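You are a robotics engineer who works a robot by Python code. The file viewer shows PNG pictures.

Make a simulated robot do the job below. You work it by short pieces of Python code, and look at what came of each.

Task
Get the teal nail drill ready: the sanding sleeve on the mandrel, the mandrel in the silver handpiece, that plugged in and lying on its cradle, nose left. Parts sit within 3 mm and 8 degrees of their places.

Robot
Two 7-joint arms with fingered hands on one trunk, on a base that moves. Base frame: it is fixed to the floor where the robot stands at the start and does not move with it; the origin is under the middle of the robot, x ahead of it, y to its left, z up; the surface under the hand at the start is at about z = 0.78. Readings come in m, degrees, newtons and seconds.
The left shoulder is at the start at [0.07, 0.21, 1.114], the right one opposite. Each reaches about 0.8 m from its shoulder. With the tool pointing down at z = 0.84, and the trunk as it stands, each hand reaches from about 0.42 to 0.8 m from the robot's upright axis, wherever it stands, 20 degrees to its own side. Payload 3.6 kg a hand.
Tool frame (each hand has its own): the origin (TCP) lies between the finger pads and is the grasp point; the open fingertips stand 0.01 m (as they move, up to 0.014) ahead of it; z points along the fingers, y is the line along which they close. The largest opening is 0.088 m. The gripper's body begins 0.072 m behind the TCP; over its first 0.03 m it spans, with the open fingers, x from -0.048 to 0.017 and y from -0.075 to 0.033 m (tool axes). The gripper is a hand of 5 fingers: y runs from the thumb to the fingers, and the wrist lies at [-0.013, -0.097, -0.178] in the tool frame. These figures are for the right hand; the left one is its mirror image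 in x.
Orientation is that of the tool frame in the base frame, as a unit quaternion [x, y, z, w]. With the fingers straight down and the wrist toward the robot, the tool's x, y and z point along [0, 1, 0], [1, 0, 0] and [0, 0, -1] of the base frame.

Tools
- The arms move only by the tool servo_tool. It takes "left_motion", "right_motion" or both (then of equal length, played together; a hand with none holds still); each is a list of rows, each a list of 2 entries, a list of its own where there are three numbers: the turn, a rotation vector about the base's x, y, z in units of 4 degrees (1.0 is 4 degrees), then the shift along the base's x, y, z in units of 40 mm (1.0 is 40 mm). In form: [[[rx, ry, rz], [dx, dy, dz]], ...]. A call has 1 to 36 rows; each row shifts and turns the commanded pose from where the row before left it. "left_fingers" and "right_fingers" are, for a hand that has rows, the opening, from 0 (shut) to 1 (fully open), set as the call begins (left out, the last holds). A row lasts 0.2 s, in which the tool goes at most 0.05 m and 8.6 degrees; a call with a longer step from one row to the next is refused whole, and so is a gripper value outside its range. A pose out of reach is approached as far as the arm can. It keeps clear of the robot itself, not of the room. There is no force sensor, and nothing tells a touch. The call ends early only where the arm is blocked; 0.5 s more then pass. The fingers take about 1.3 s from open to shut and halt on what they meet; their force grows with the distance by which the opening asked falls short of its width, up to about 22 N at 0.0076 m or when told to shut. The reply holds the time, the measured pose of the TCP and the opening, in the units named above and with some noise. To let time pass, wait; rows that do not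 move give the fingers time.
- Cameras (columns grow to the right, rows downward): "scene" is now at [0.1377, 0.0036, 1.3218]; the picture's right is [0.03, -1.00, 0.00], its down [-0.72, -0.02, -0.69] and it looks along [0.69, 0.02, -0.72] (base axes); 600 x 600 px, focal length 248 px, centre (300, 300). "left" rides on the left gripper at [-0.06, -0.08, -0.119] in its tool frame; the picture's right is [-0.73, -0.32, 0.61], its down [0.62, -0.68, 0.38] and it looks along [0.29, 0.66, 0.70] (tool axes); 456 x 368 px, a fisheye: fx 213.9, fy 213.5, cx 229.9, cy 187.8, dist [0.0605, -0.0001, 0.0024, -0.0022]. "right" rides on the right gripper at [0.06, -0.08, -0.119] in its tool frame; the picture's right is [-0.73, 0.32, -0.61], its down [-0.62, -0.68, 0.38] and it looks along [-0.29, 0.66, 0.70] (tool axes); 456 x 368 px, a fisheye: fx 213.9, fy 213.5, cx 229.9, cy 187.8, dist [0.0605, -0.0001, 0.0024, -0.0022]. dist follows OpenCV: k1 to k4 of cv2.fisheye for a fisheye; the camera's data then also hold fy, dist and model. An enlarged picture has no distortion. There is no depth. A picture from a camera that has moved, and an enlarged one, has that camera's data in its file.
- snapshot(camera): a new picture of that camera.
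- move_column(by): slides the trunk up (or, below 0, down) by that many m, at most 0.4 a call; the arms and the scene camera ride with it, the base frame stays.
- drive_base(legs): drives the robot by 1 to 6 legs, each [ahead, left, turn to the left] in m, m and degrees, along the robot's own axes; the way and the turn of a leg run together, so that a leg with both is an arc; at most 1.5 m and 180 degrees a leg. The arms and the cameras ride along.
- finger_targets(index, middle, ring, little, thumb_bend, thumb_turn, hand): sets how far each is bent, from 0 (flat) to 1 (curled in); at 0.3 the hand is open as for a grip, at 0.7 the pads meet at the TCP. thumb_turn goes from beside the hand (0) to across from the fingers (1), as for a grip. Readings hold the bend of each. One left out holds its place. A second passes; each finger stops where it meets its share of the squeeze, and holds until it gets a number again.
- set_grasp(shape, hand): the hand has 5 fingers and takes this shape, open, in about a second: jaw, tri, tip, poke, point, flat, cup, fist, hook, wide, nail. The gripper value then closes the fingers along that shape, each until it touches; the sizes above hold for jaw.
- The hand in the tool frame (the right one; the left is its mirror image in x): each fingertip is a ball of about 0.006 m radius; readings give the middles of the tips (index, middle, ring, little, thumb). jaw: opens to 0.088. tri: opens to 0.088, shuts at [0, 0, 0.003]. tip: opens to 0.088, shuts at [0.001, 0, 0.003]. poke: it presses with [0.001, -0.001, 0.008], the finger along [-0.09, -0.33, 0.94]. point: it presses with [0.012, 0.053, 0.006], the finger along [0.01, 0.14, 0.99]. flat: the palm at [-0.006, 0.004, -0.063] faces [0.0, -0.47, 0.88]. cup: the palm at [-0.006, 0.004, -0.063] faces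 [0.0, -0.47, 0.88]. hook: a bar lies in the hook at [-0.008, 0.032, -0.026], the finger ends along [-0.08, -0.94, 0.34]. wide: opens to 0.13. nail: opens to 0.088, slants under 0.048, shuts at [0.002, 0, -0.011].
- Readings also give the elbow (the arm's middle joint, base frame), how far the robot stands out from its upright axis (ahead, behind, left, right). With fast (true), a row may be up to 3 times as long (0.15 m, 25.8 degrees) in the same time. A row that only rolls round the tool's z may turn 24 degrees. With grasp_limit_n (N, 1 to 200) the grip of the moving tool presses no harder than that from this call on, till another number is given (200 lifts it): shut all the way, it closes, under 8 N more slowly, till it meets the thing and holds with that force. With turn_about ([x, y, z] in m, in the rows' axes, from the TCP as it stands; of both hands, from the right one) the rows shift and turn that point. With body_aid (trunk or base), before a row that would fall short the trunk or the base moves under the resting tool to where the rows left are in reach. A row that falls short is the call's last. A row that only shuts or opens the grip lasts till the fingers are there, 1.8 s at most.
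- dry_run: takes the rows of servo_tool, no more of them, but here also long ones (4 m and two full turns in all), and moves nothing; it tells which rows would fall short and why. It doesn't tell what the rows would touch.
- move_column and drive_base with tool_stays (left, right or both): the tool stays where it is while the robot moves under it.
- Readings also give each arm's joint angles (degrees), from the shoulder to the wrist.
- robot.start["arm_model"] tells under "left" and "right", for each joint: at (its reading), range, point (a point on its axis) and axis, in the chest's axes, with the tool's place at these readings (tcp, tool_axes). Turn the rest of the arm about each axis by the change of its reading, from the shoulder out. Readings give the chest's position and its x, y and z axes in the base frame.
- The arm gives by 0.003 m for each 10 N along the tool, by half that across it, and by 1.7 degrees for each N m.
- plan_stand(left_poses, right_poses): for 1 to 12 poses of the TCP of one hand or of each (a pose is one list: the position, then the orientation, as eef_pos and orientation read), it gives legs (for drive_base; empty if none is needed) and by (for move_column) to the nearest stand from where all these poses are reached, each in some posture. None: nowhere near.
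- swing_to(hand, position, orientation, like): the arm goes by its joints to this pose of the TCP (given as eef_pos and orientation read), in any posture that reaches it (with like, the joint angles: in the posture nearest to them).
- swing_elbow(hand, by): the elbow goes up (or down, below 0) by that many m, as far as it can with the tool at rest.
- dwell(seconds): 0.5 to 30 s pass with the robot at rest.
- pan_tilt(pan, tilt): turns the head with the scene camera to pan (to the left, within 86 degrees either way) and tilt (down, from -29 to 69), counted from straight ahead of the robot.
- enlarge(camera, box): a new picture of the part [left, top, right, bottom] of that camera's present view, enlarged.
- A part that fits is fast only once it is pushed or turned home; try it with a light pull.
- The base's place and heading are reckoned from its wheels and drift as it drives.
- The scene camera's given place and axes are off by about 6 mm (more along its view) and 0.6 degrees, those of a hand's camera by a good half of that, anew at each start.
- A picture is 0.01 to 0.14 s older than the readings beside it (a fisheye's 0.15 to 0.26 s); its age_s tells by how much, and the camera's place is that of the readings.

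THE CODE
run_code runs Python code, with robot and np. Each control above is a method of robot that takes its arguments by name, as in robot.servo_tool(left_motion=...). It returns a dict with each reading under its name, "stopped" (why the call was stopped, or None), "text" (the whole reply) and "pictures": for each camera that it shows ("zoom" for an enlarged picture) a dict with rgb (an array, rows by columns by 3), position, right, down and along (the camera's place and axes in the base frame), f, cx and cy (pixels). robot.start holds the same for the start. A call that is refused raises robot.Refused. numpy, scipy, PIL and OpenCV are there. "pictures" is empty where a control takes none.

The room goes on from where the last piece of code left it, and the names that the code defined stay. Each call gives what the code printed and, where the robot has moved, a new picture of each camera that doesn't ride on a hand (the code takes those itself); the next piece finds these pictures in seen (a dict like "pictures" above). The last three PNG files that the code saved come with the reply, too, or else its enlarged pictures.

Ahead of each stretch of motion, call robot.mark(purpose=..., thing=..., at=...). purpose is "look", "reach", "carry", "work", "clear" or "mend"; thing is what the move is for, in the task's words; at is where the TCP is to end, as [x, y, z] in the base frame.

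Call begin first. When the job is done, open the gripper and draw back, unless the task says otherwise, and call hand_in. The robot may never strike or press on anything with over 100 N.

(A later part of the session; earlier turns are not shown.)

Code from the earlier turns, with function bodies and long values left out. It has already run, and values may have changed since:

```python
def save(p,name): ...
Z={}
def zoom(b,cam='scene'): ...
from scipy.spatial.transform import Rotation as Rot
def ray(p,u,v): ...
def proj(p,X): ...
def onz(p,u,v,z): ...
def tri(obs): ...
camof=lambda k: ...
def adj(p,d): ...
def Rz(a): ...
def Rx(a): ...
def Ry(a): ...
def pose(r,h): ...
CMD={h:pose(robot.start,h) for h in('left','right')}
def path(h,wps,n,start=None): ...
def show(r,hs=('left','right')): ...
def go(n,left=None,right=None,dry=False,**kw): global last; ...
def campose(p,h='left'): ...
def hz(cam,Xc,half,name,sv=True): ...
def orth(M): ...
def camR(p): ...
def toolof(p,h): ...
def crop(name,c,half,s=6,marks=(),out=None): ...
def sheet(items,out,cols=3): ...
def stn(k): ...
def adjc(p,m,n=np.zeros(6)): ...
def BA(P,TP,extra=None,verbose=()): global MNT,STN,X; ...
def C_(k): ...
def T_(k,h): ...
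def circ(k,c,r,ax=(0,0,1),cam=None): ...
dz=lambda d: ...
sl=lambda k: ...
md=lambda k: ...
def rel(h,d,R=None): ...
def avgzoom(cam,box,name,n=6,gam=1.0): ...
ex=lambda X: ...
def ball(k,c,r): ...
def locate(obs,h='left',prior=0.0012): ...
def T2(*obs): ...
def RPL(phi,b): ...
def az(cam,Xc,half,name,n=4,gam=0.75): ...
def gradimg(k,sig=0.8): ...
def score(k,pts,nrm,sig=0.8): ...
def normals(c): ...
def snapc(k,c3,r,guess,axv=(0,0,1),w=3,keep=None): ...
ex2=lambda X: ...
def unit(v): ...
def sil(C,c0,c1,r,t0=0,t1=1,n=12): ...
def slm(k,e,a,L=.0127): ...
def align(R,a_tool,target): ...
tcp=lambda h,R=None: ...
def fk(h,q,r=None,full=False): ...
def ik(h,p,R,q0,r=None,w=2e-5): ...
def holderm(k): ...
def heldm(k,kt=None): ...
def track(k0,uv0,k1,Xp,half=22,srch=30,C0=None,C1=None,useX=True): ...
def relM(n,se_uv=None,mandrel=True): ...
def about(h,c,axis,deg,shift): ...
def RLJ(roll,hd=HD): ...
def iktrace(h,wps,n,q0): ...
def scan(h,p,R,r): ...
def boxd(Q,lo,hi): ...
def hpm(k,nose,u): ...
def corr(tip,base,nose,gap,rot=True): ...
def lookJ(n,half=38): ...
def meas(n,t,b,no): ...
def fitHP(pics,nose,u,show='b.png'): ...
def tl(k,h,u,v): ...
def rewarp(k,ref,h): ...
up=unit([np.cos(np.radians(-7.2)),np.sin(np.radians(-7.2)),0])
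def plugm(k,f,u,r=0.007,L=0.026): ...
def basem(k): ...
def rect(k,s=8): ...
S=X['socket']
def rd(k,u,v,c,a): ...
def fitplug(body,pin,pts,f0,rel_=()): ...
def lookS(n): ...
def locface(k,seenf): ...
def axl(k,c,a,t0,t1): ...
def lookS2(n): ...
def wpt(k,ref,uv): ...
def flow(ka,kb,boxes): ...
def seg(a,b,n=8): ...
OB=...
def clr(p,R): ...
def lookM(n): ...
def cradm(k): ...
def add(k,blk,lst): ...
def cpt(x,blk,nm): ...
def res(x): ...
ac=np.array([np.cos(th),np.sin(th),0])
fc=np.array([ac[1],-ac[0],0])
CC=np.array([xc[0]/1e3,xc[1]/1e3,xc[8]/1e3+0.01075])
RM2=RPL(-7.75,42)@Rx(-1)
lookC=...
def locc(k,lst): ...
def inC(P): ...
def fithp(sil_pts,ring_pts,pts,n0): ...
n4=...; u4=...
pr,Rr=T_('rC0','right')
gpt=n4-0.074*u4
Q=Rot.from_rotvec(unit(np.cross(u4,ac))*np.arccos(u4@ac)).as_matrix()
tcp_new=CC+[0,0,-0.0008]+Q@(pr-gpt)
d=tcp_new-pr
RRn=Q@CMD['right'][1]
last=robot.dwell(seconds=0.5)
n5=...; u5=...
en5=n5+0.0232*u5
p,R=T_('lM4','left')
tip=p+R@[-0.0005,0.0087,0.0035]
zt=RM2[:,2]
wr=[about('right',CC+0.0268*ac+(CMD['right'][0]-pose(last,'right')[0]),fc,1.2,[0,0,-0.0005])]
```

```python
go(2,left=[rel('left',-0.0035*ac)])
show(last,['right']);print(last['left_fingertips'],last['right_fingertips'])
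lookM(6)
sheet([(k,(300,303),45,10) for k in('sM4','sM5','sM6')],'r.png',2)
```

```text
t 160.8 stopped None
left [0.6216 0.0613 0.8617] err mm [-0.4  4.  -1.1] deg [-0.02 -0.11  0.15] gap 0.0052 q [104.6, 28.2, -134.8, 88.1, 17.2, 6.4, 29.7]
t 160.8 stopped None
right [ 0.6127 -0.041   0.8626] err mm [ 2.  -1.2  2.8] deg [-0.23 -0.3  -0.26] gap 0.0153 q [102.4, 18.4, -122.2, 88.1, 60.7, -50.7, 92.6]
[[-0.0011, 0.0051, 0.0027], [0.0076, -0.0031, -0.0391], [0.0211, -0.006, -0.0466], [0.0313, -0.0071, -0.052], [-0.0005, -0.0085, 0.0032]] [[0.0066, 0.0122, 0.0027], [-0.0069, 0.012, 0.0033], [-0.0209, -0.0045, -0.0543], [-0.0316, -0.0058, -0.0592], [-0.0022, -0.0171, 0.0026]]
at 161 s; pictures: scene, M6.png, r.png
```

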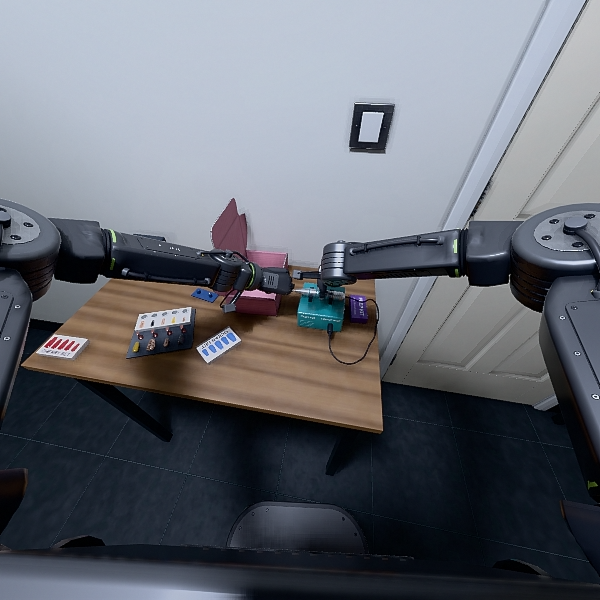

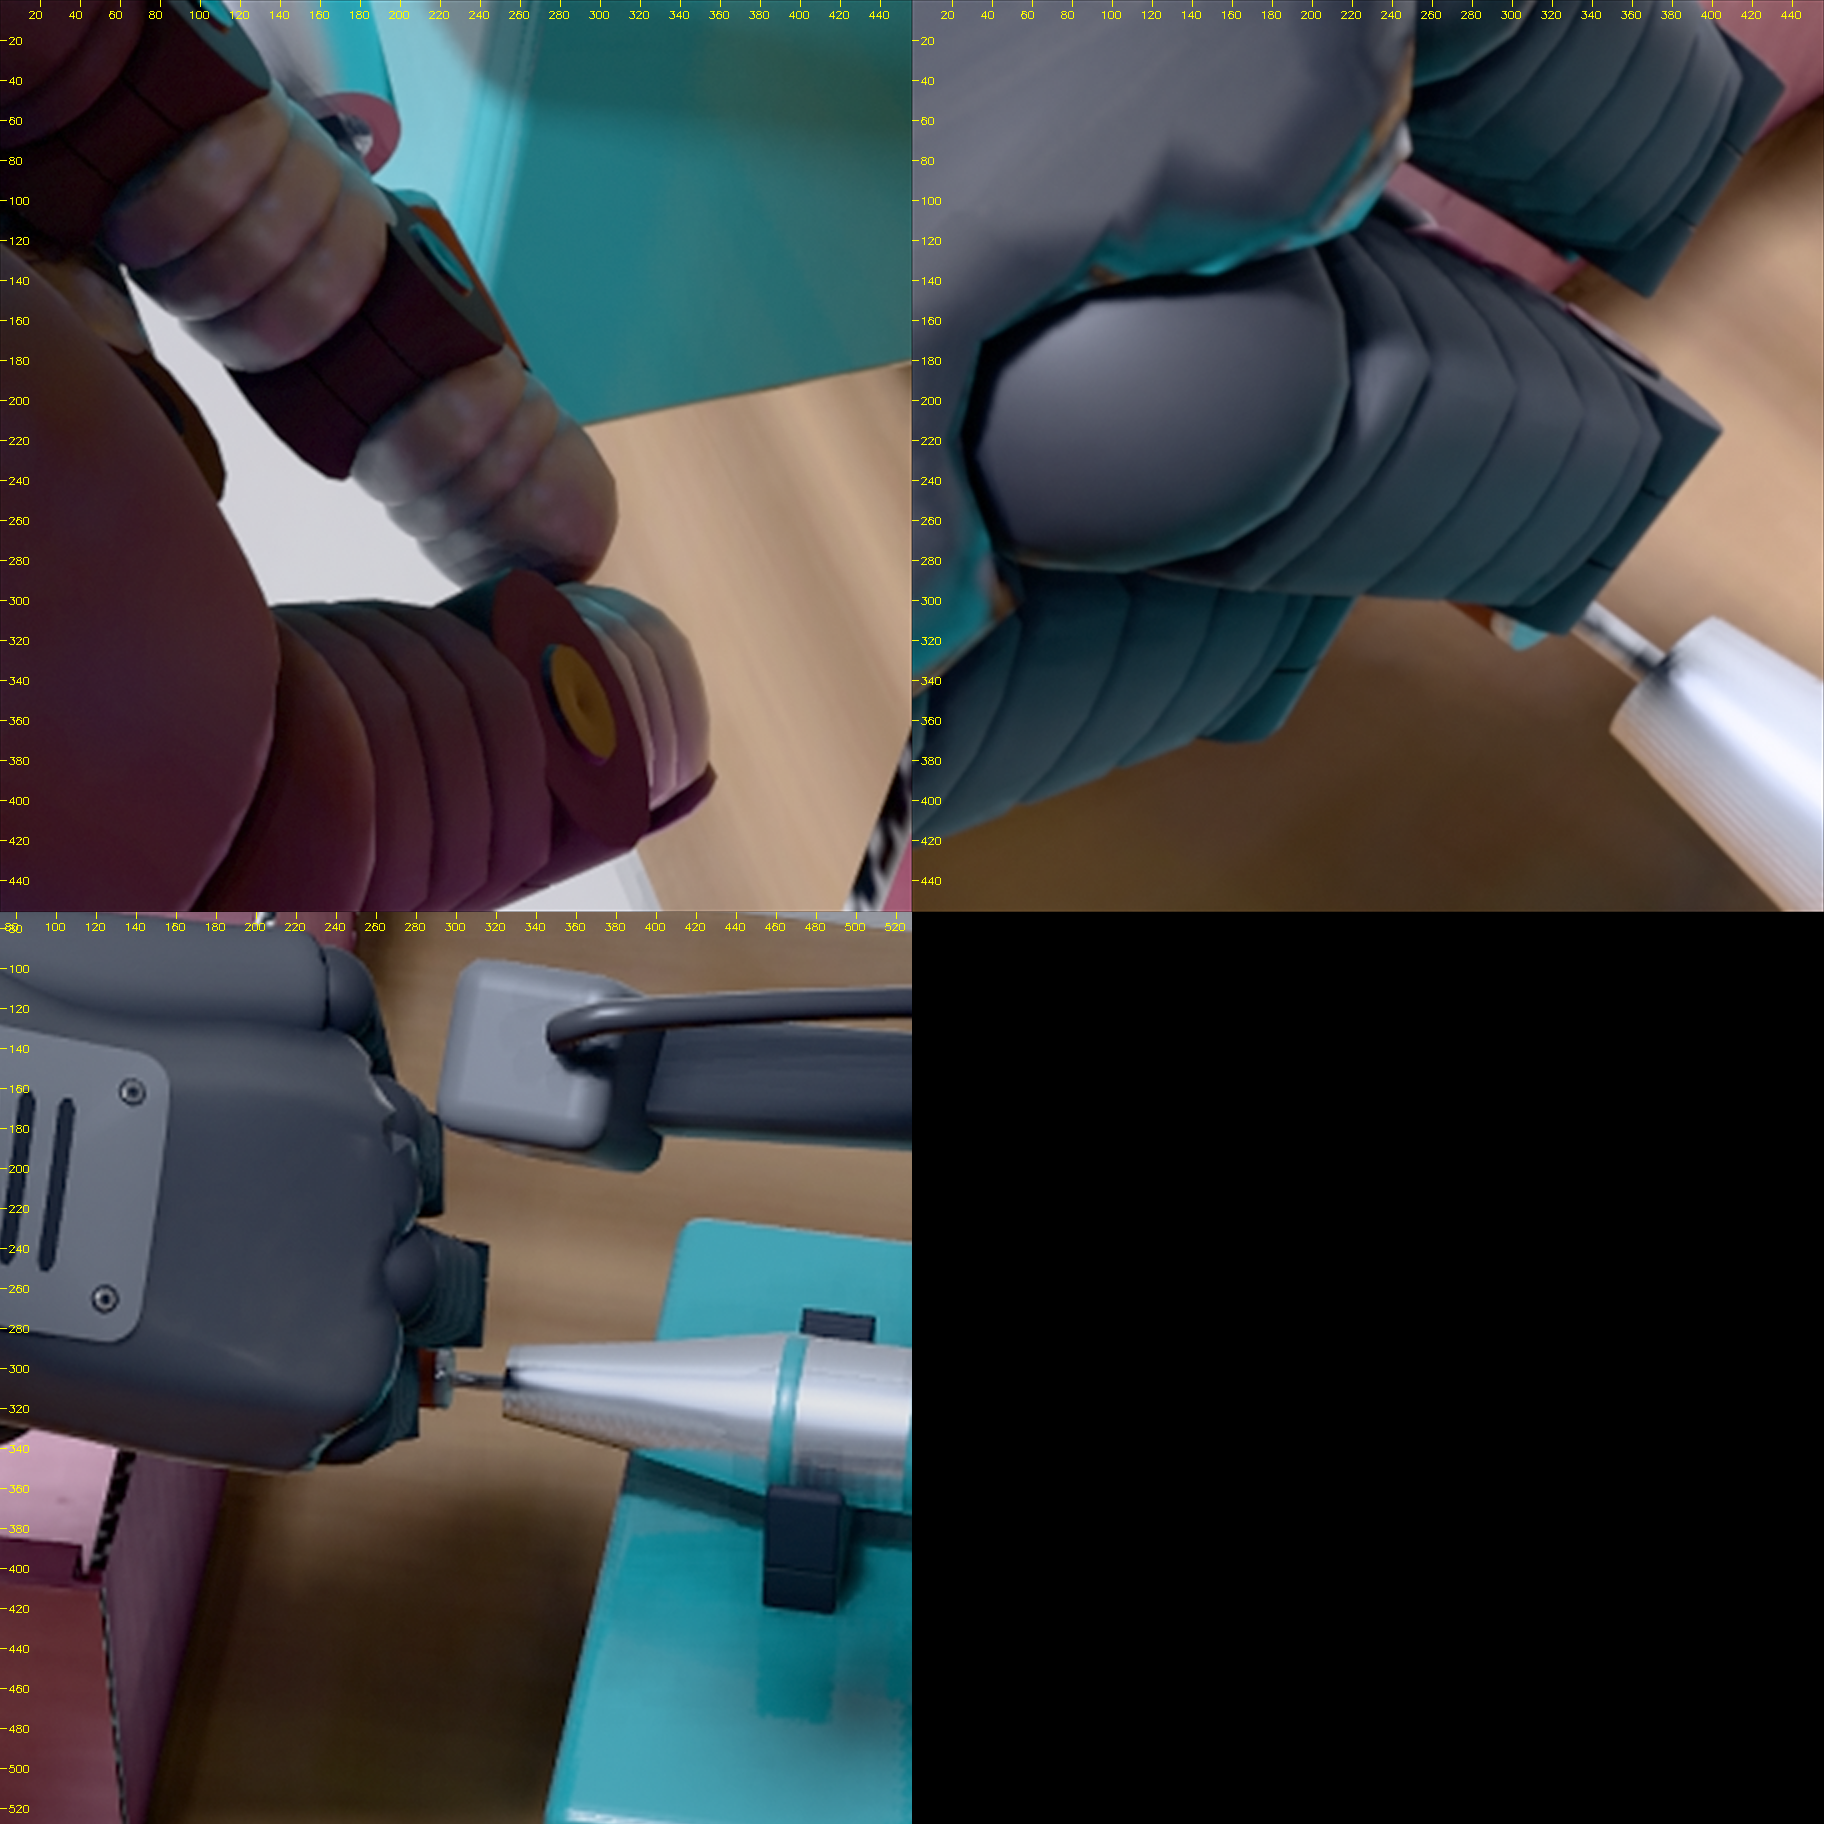

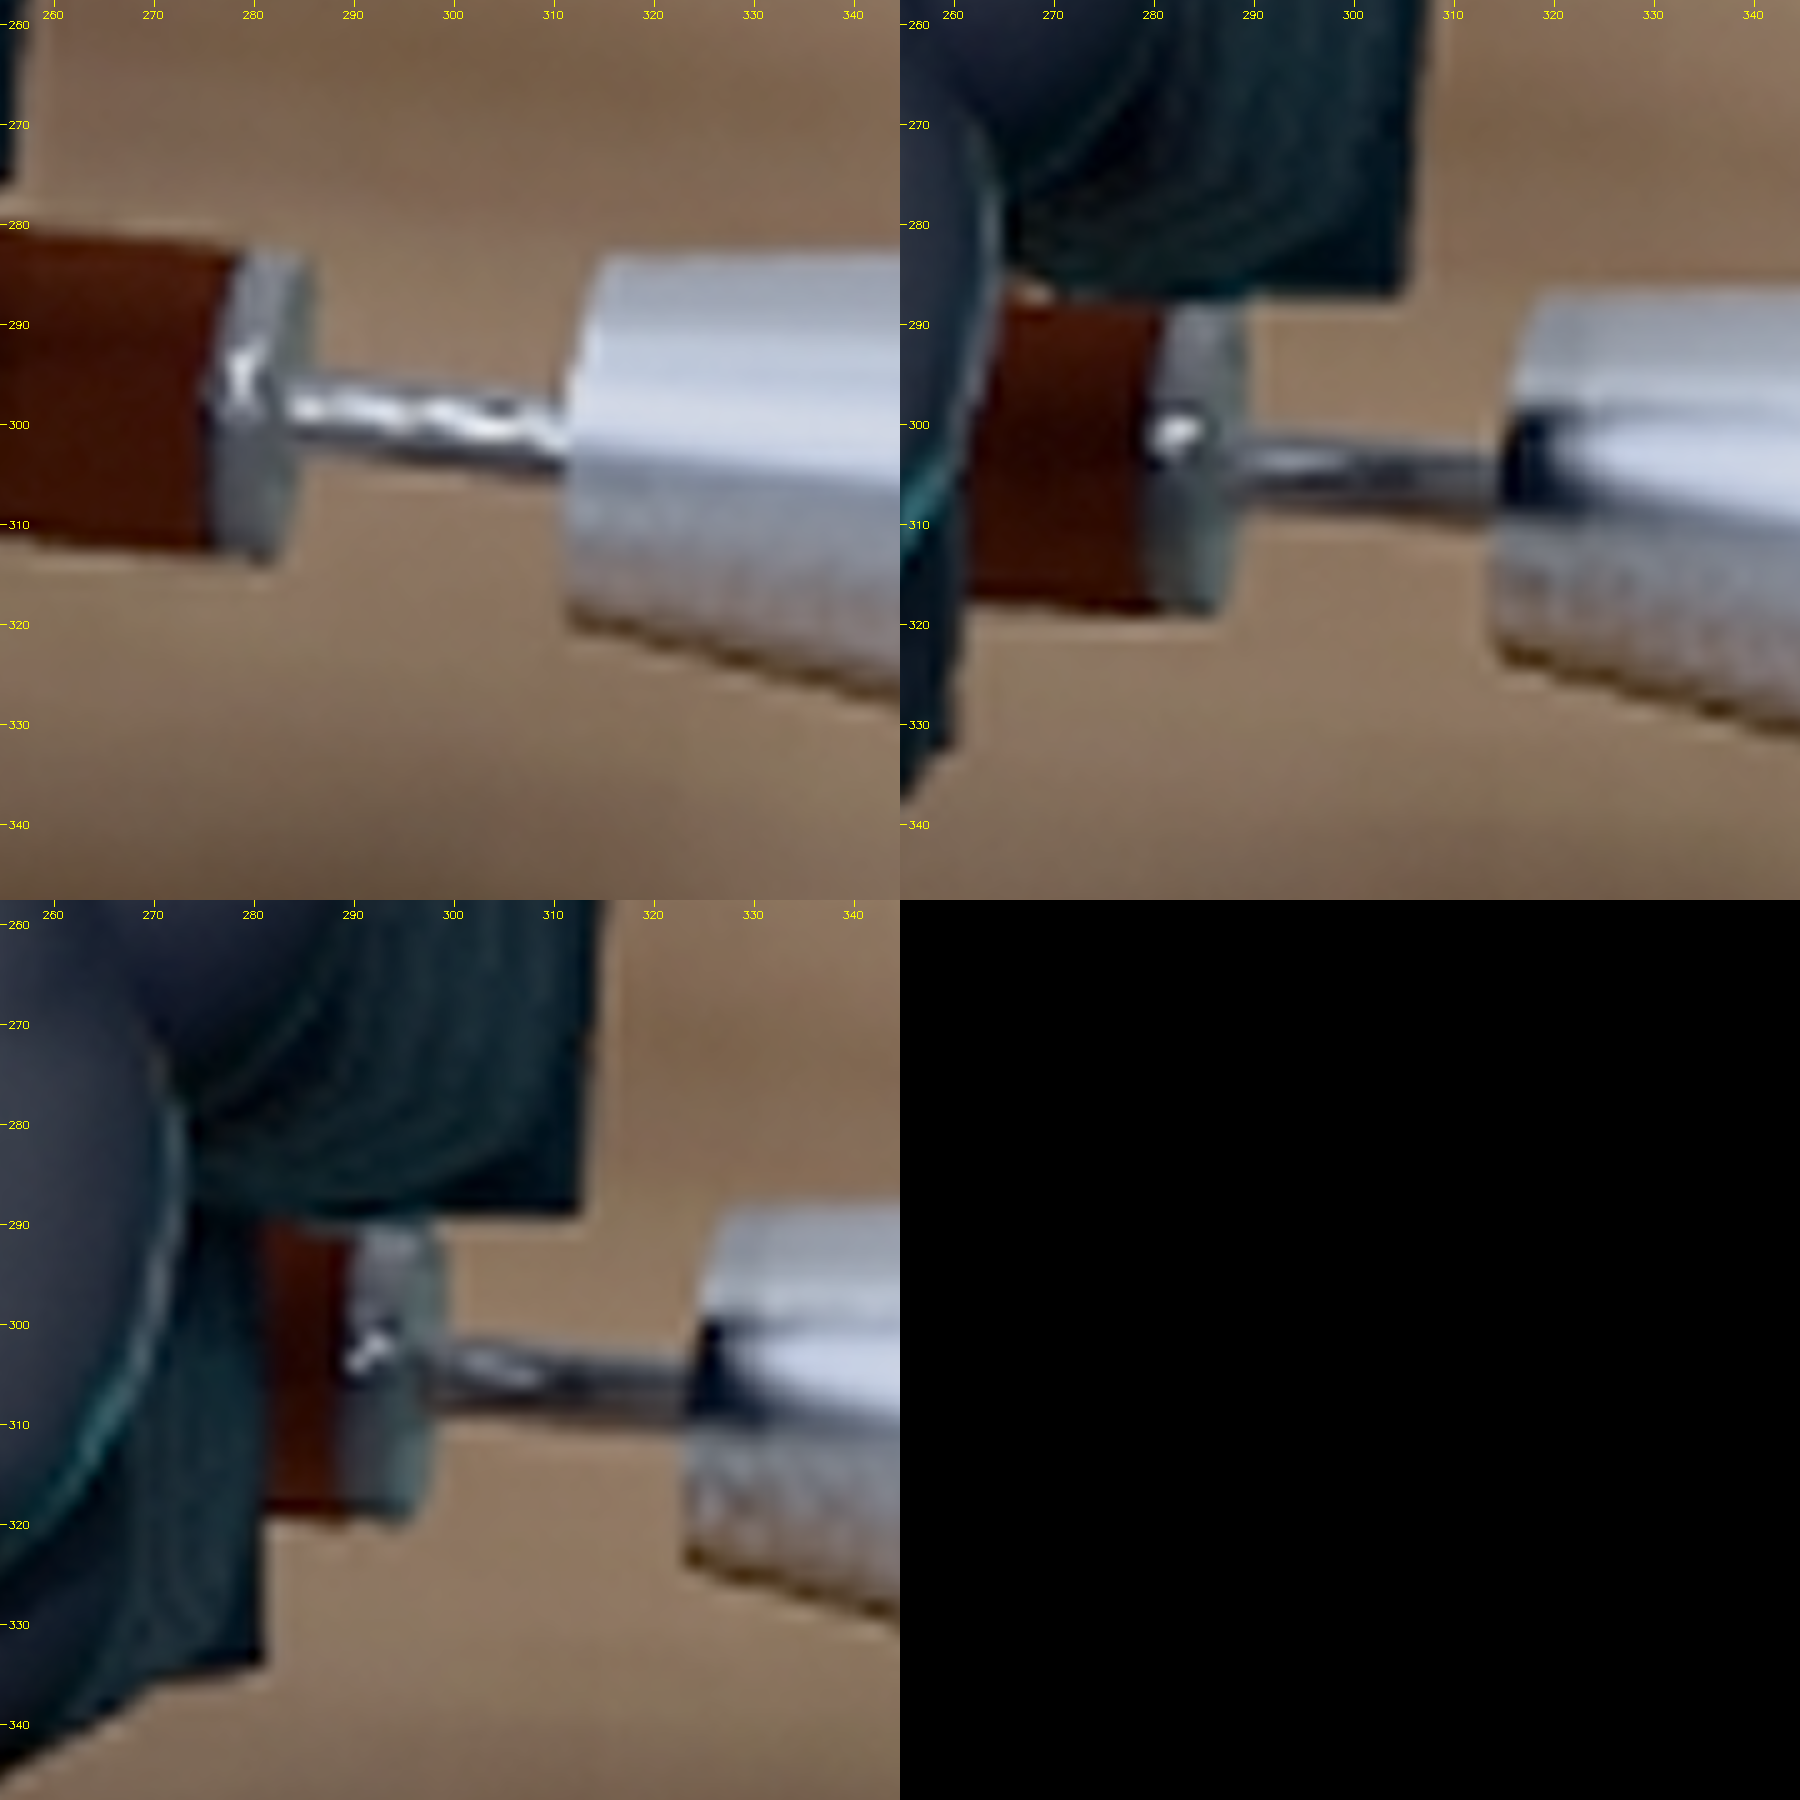

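```python
pr,Rr=T_('rM6','right')
OB['rcam']=(seg(pr+Rr@[0.06,-0.08,-0.119],pr+Rr@[0.02,-0.07,-0.135],4),0.022);OB['rwrist']=(np.array([pr+Rr@[-0.013,-0.097,-0.178],pr+Rr@[-0.013,-0.064,-0.134]]),0.048)
p0=CMD['left'][0]
w=[(p0+0.017*ac+[0,0,0.003],RM2),(np.array([0.575,0.088,0.876]),RM2),(np.array([0.50,0.105,0.885]),RM2)]
tr=iktrace('left',w,9,last['left_joint angles'])
for q,e,p,R in tr:print(p.round(3),q.round(0),clr(p+[0,0.003,0],R))
r=go(9,left=w,dry=True)
if 'every row' in r['text'] and min(min(clr(p+[0,0.003,0],R)[k] for k in('lid','rcam','pink')) for q,e,p,R in tr)>8:
    robot.mark(purpose='clear',thing='mandrel',at=list(w[-1][0]))
    go(9,left=w);last=robot.dwell(seconds=0.5);show(last,['right']);print(last['right_fingertips'])
    lookC(2)
```

```text
[0.624 0.069 0.865] [ 105.   28. -135.   87.   17.    8.   30.] {'lid': 24, 'rcam': 48, 'rwrist': 76, 'rhand': 58, 'hp': 12, 'base': 47, 'pink': 9}
[0.622 0.078 0.867] [ 106.   30. -136.   88.   17.    9.   30.] {'lid': 23, 'rcam': 50, 'rwrist': 81, 'rhand': 66, 'hp': 18, 'base': 55, 'pink': 11}
[0.606 0.083 0.871] [ 107.   32. -136.   93.   16.    7.   29.] {'lid': 31, 'rcam': 42, 'rwrist': 80, 'rhand': 70, 'hp': 30, 'base': 61, 'pink': 14}
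[0.582 0.087 0.875] [ 109.   36. -136.  100.   16.    3.   28.] {'lid': 43, 'rcam': 35, 'rwrist': 80, 'rhand': 69, 'hp': 46, 'base': 66, 'pink': 21}
[0.561 0.091 0.878] [ 110.   39. -137.  105.   15.    0.   28.] {'lid': 55, 'rcam': 36, 'rwrist': 84, 'rhand': 74, 'hp': 63, 'base': 73, 'pink': 34}
[0.542 0.096 0.881] [ 112.   42. -138.  110.   15.   -2.   27.] {'lid': 69, 'rcam': 41, 'rwrist': 89, 'rhand': 81, 'hp': 80, 'base': 79, 'pink': 49}
[0.525 0.1   0.883] [ 113.   44. -138.  114.   14.   -4.   27.] {'lid': 83, 'rcam': 49, 'rwrist': 92, 'rhand': 90, 'hp': 96, 'base': 87, 'pink': 65}
[0.51  0.103 0.884] [ 114.   46. -139.  118.   14.   -6.   26.] {'lid': 95, 'rcam': 52, 'rwrist': 96, 'rhand': 99, 'hp': 110, 'base': 95, 'pink': 78}
[0.5   0.105 0.885] [ 115.   47. -140.  120.   13.   -7.   26.] {'lid': 104, 'rcam': 56, 'rwrist': 100, 'rhand': 106, 'hp': 120, 'base': 101, 'pink': 88}
every row is in reach
left fingertips at the last pose, as now bent (base frame): [[0.499, 0.1, 0.882], [0.479, 0.111, 0.919], [0.485, 0.114, 0.933], [0.489, 0.114, 0.944], [0.503, 0.113, 0.882]]
t 163.1 stopped None
left [0.4985 0.1061 0.885 ] err mm [-1.5  1.1  0. ] deg [-0.02 -0.11  0.15] gap 0.0044 q [115.6, 48.0, -140.0, 121.2, 13.3, -7.4, 25.6]
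t 163.6 stopped None
right [ 0.6125 -0.0383  0.864 ] err mm [1.8 1.5 4.2] deg [-0.07 -0.15  0.07] gap 0.0158 q [102.4, 18.2, -122.1, 88.0, 60.7, -50.4, 92.4]
[[0.0066, 0.0122, 0.0027], [-0.0078, 0.0121, 0.0027], [-0.0209, -0.0045, -0.0543], [-0.0316, -0.0058, -0.0592], [-0.0007, -0.0159, 0.0017]]
at 164 s; pictures: scene, C2.png
```

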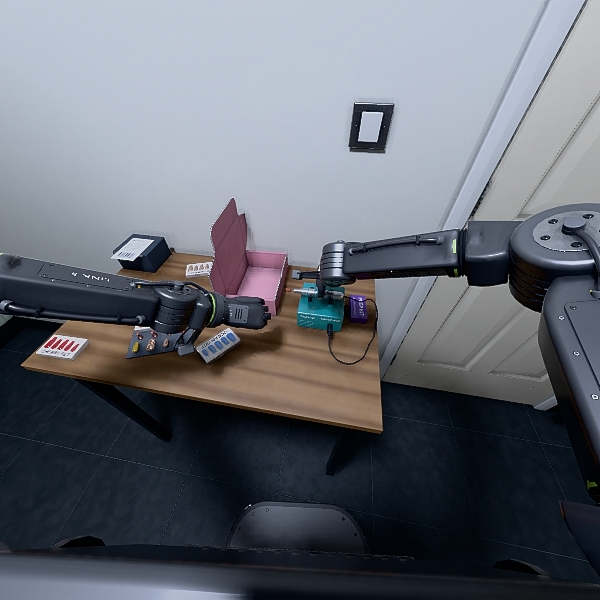

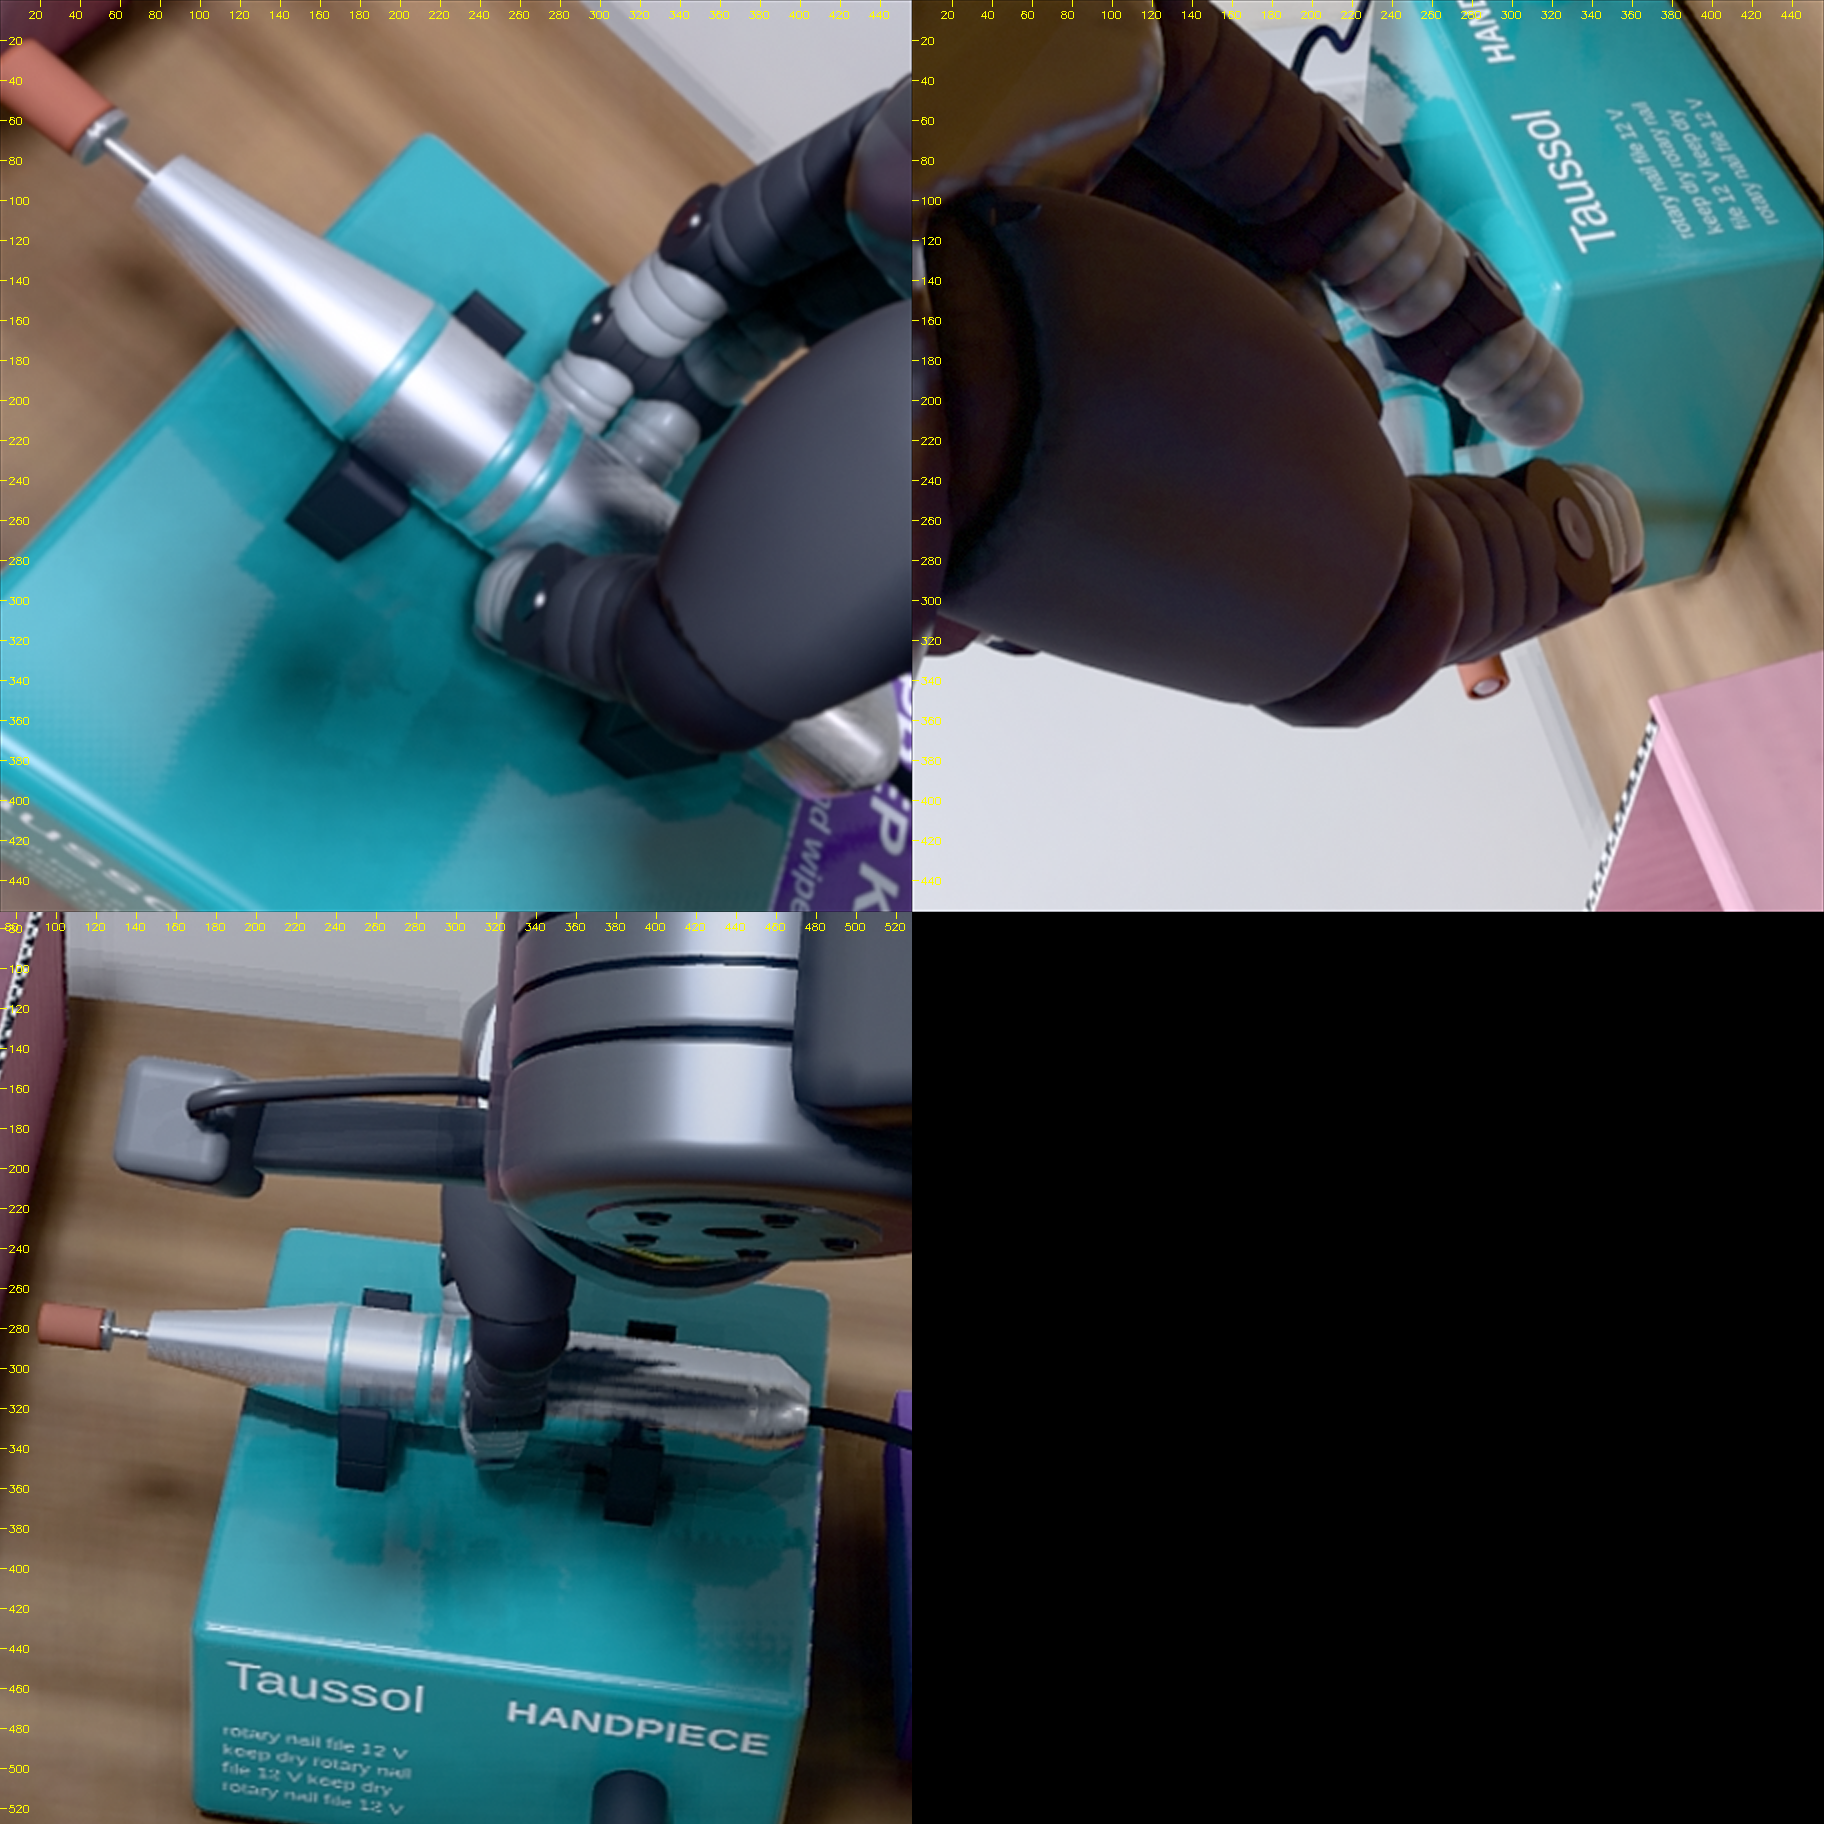

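```python
robot.mark(purpose='carry',thing='handpiece (onto the cradle)',at=list(pose(last,'right')[0]+0.002*ac))
go(2,right=[rel('right',0.0022*ac+[0,0,0.0015])])
p0,R0=CMD['right']
robot.mark(purpose='clear',thing='handpiece',at=list(p0+[0,0,0.05]))
Rm=[[[0,0,0],[0,0,0]]]*3+path('right',[(p0+[0,0,0.05],R0)],5)
last=robot.servo_tool(right_motion=Rm,right_fingers=0.55);CMD['right']=(p0+[0,0,0.05],R0);show(last,['right'])
az('right',CC+0.02*ac,75,'rC3',n=3,gam=0.85);az('scene',CC+0.01*ac,45,'sC3',n=4);az('left',CC+0.03*ac,60,'lC3',n=3,gam=0.65)
sheet([('rC3',(228,228),228,2),('lC3',(228,228),228,2),('sC3',(300,300),228,2)],'C3.png',2)
```

```text
t 164.3 stopped None
right [ 0.6123 -0.037   0.8618] err mm [1.3 0.6 0.5] deg [-0.07 -0.16  0.15] gap 0.0158 q [102.3, 18.0, -122.0, 87.9, 60.8, -50.6, 92.4]
t 167.6 stopped None
right [ 0.6109 -0.0364  0.9101] err mm [-0.1  1.2 -1.2] deg [ 0.1  -0.16  0.07] gap 0.0477 q [108.0, 19.2, -120.2, 89.9, 67.3, -53.1, 88.3]
at 168 s; pictures: scene, C3.png
```

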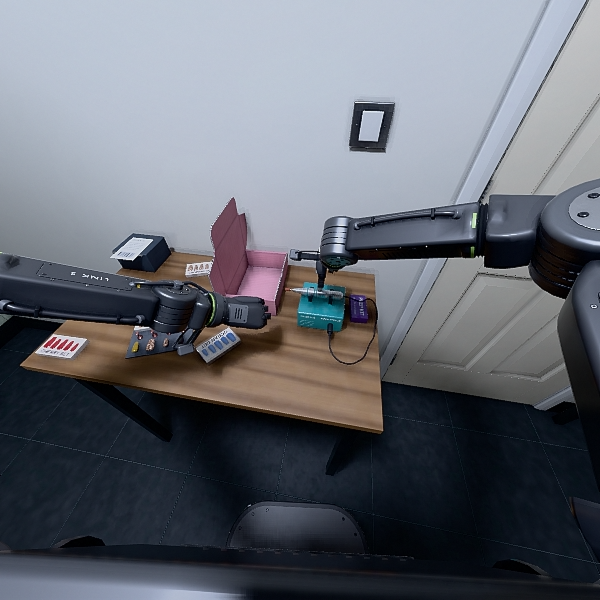

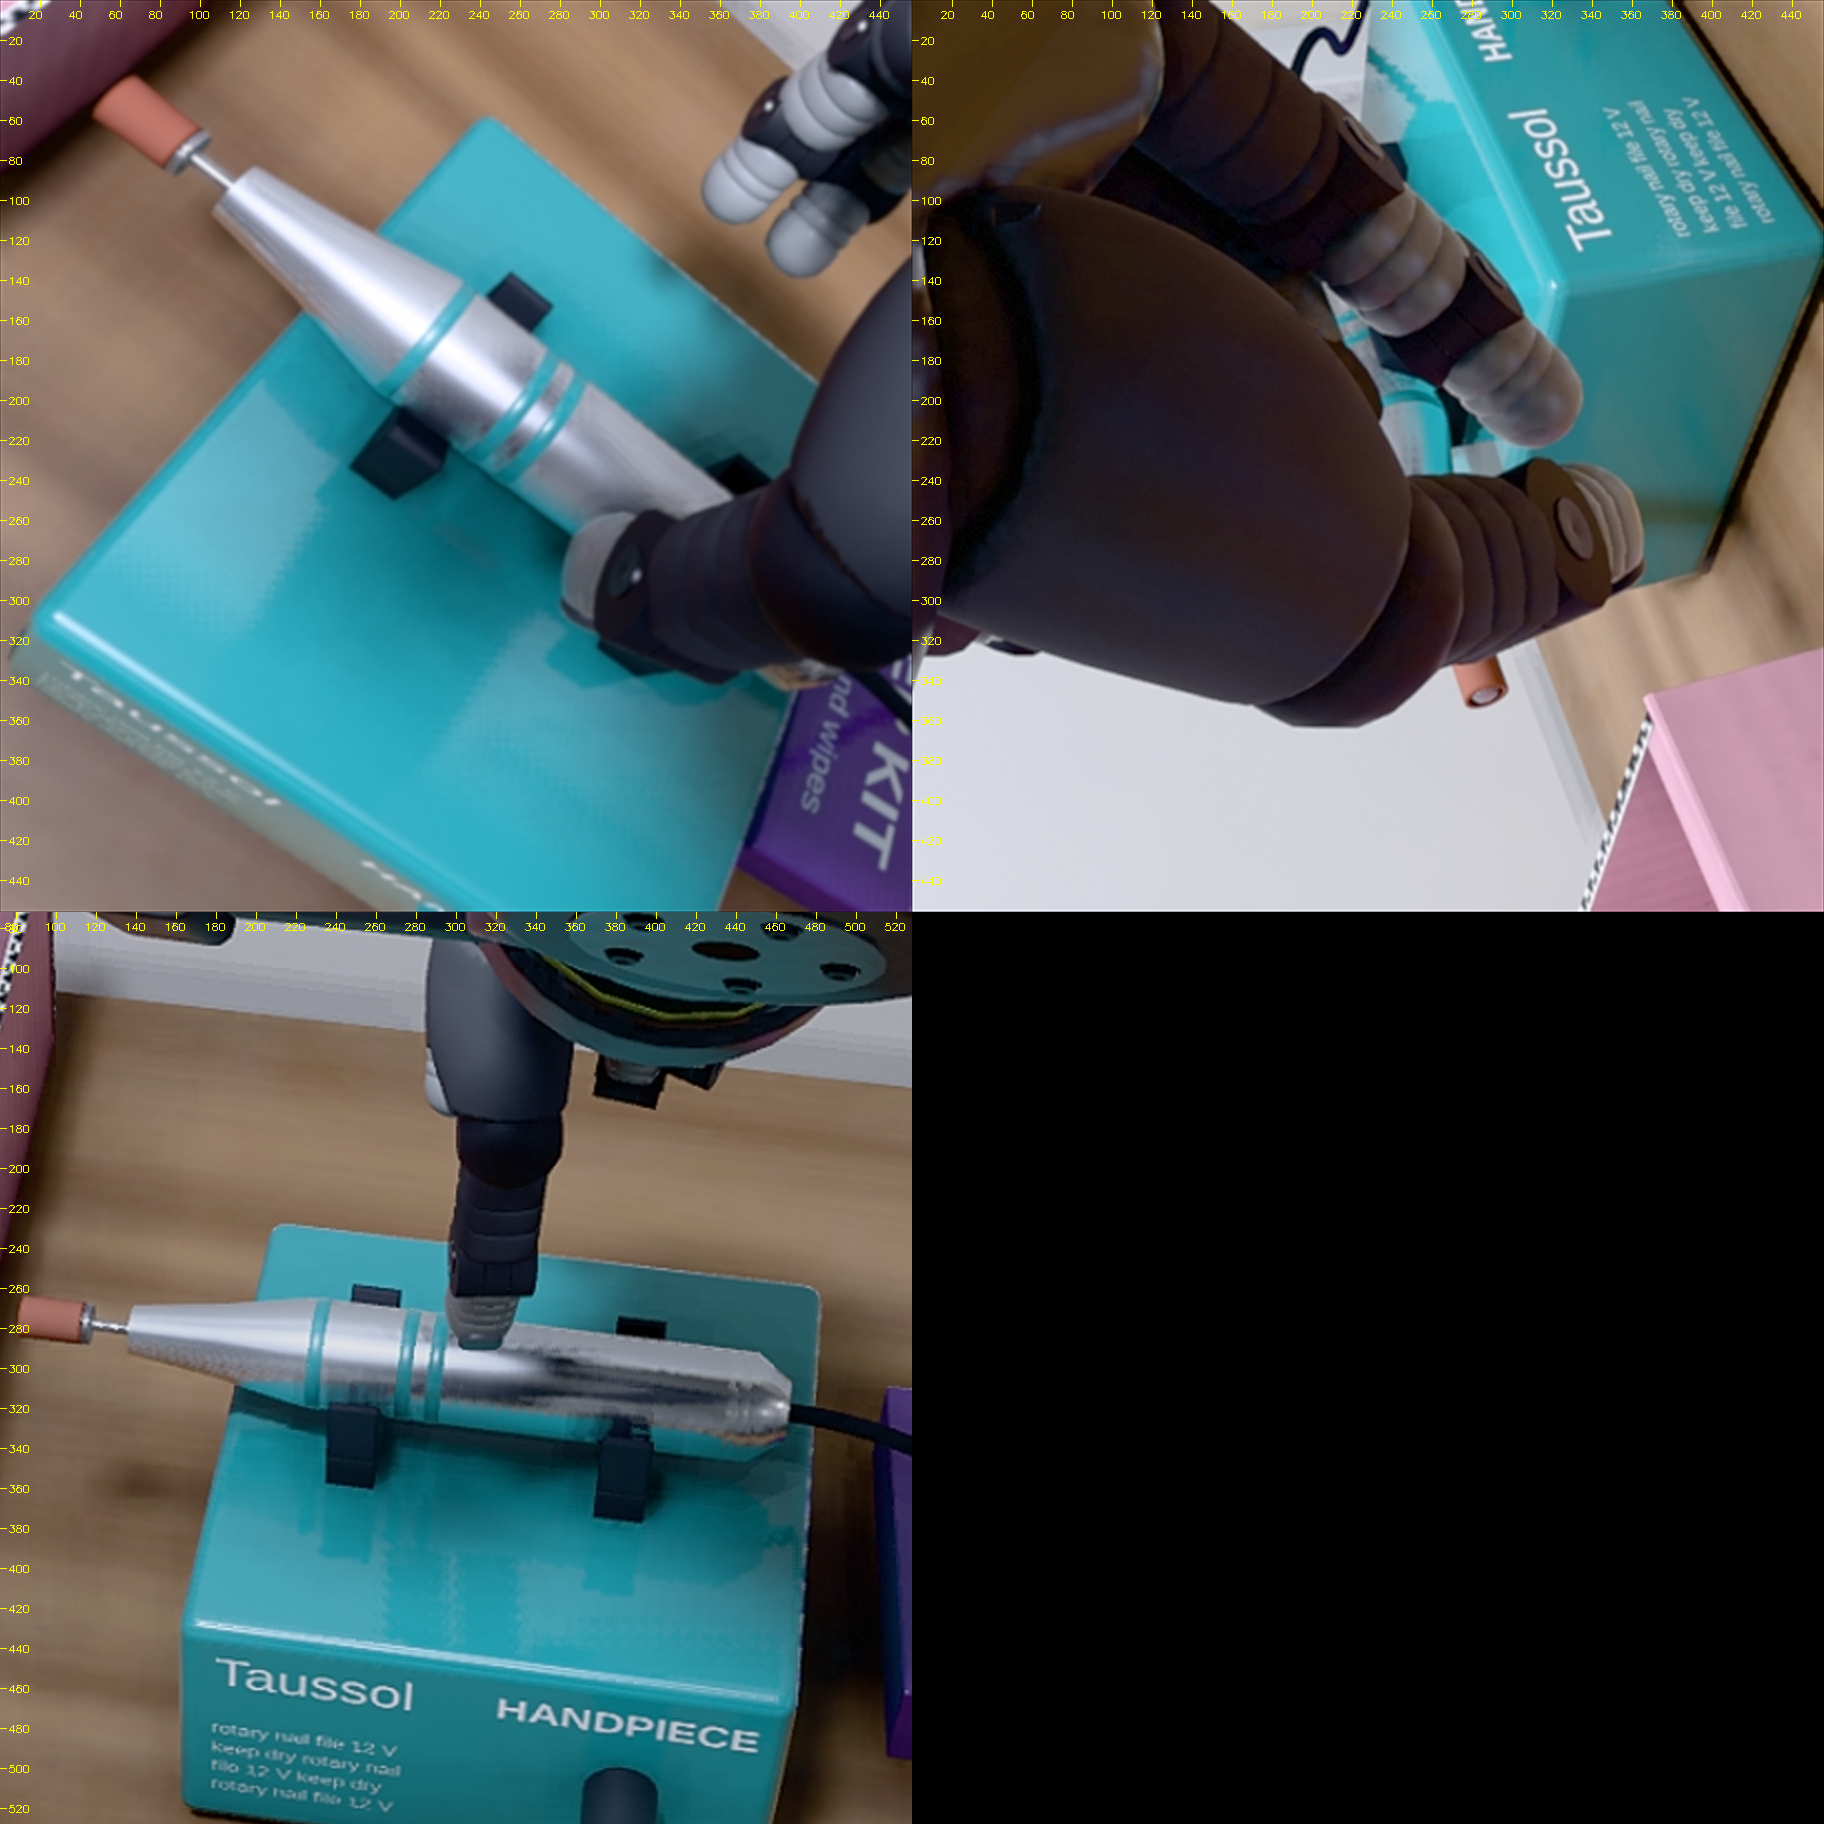

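```python
az('right',CC+0.085*ac,26,'rF1',n=3,gam=0.85);az('right',S-0.008*up,26,'rF2',n=3,gam=0.8)
sheet([('rF1',(228,228),228,2),('rF2',(228,228),228,2)],'F1.png',2)
pl0,Rl0=CMD['left'];pr0,Rr0=CMD['right']
wl=[(np.array([0.46,0.15,0.895]),Rl0),(np.array([0.44,0.19,0.91]),RPL(-20,38))]
wr=[(pr0+[-0.03,-0.04,0.03],Rr0),(np.array([0.50,-0.20,0.95]),Rr0)]
tr=iktrace('left',wl,9,last['left_joint angles'])
print([ (clr(p,R)['lid'],int(q[3])) for q,e,p,R in tr])
r=go(9,left=wl,right=wr,dry=True)
```

```text
[(110, 122), (113, 124), (117, 126), (122, 128), (124, 128), (125, 127), (125, 126), (124, 125), (123, 124)]
every row is in reach
left fingertips at the last pose, as now bent (base frame): [[0.438, 0.182, 0.906], [0.423, 0.199, 0.946], [0.43, 0.2, 0.959], [0.435, 0.199, 0.969], [0.444, 0.198, 0.907]]
right fingertips at the last pose, as now bent (base frame): [[0.531, -0.192, 0.947], [0.531, -0.207, 0.946], [0.494, -0.222, 0.994], [0.492, -0.231, 0.999], [0.471, -0.196, 0.947]]
at 168 s; pictures: scene, F1.png
```

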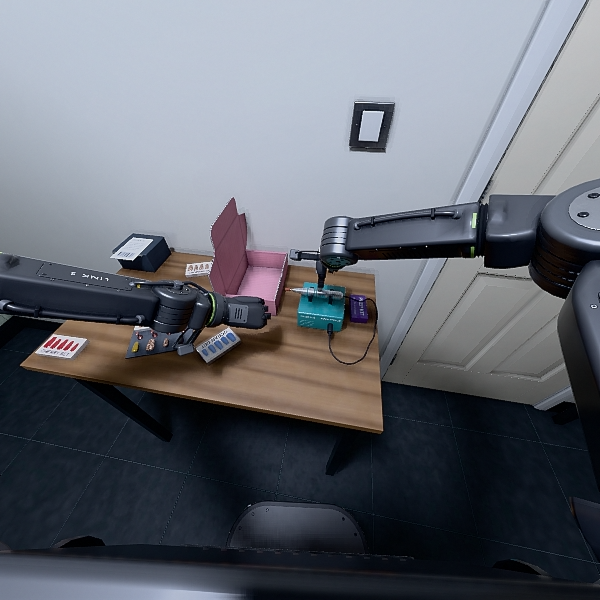

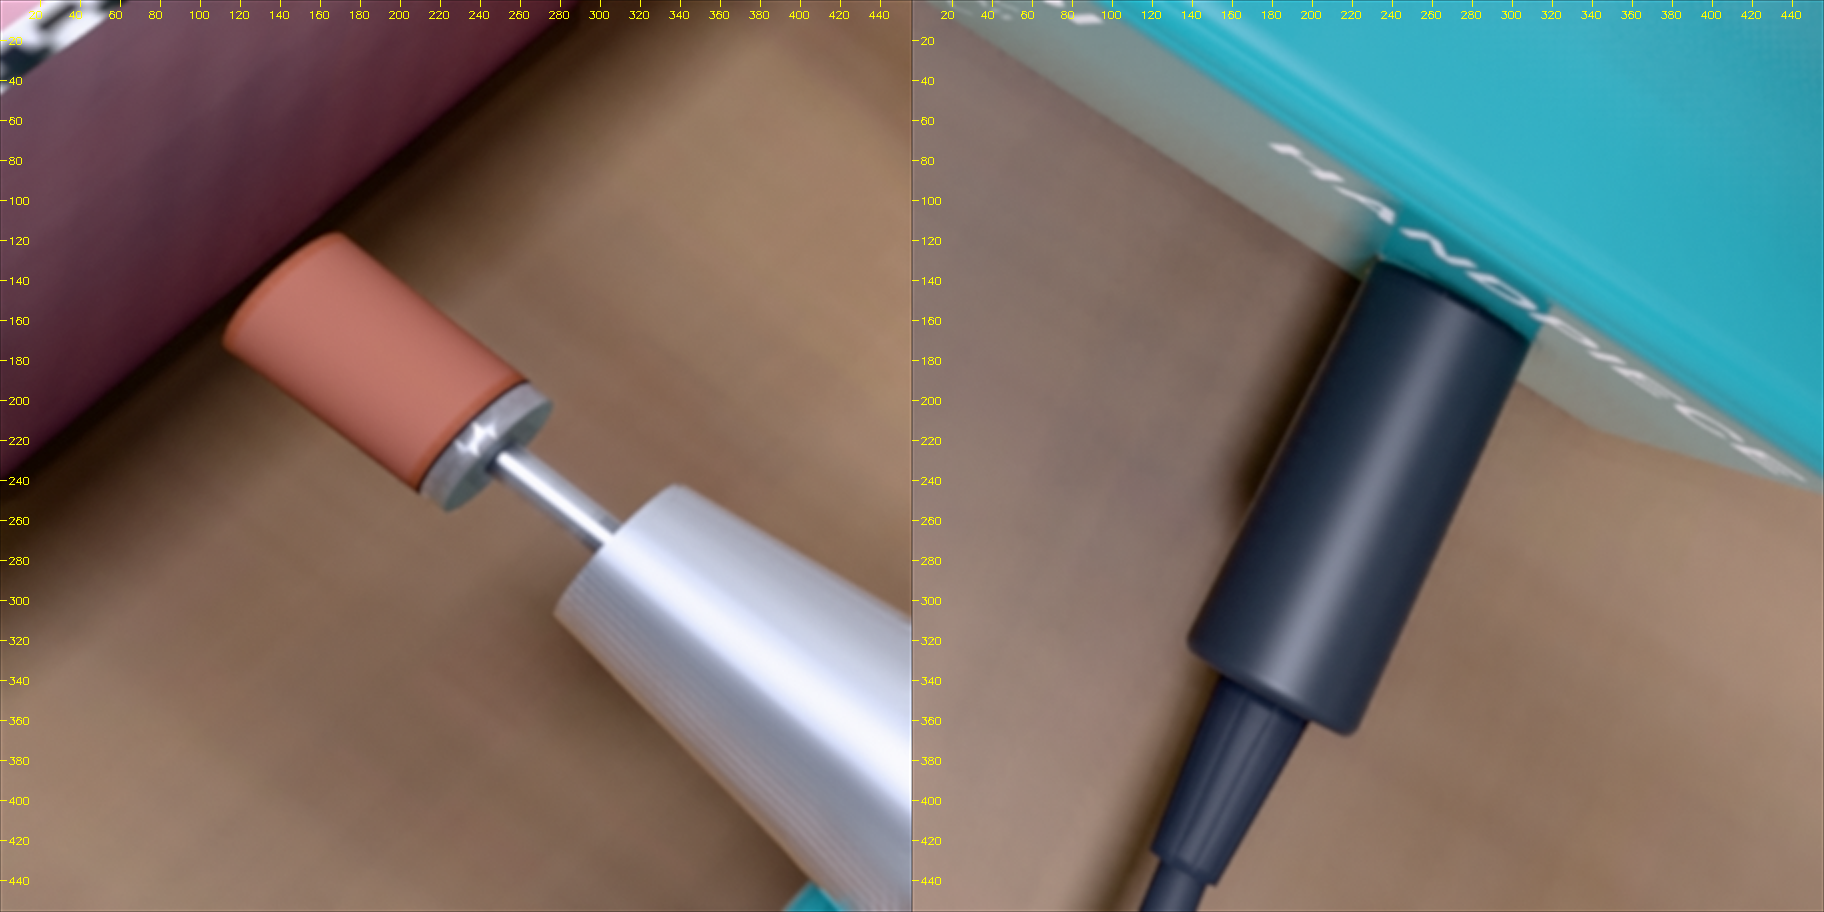

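```python
robot.mark(purpose='clear',thing='nail drill',at=list(wr[-1][0]))
go(9,left=wl,right=wr,left_fingers=1.0,right_fingers=1.0)
last=robot.dwell(seconds=1.0)
az('scene',np.array([0.57,-0.05,0.82]),62,'sF',n=4)
az('scene',np.array([0.6,0.2,0.8]),150,'sF2',n=2)
az('right',np.array([0.57,-0.05,0.83]),70,'rF3',n=3,gam=0.8)
crop('sF',(300,300),300,2,out='F2.png');crop('sF2',(300,300),300,2,out='F3.png');crop('rF3',(228,228),228,2,out='F4.png');None
```

```text
t 170.4 stopped None
left [0.4407 0.1908 0.9096] err mm [ 0.7  0.8 -0.4] deg [-0.1  -0.03 -0.25] gap 0.0803 q [107.9, 76.4, -122.7, 124.1, 121.4, -31.7, -100.2]
right [ 0.5005 -0.198   0.9505] err mm [0.5 2.  0.5] deg [ 0.1  -0.16  0.07] gap 0.0816 q [119.8, 57.3, -124.0, 125.2, 60.4, -58.6, 82.2]
at 173 s; pictures: scene, F2.png, F3.png, F4.png
```

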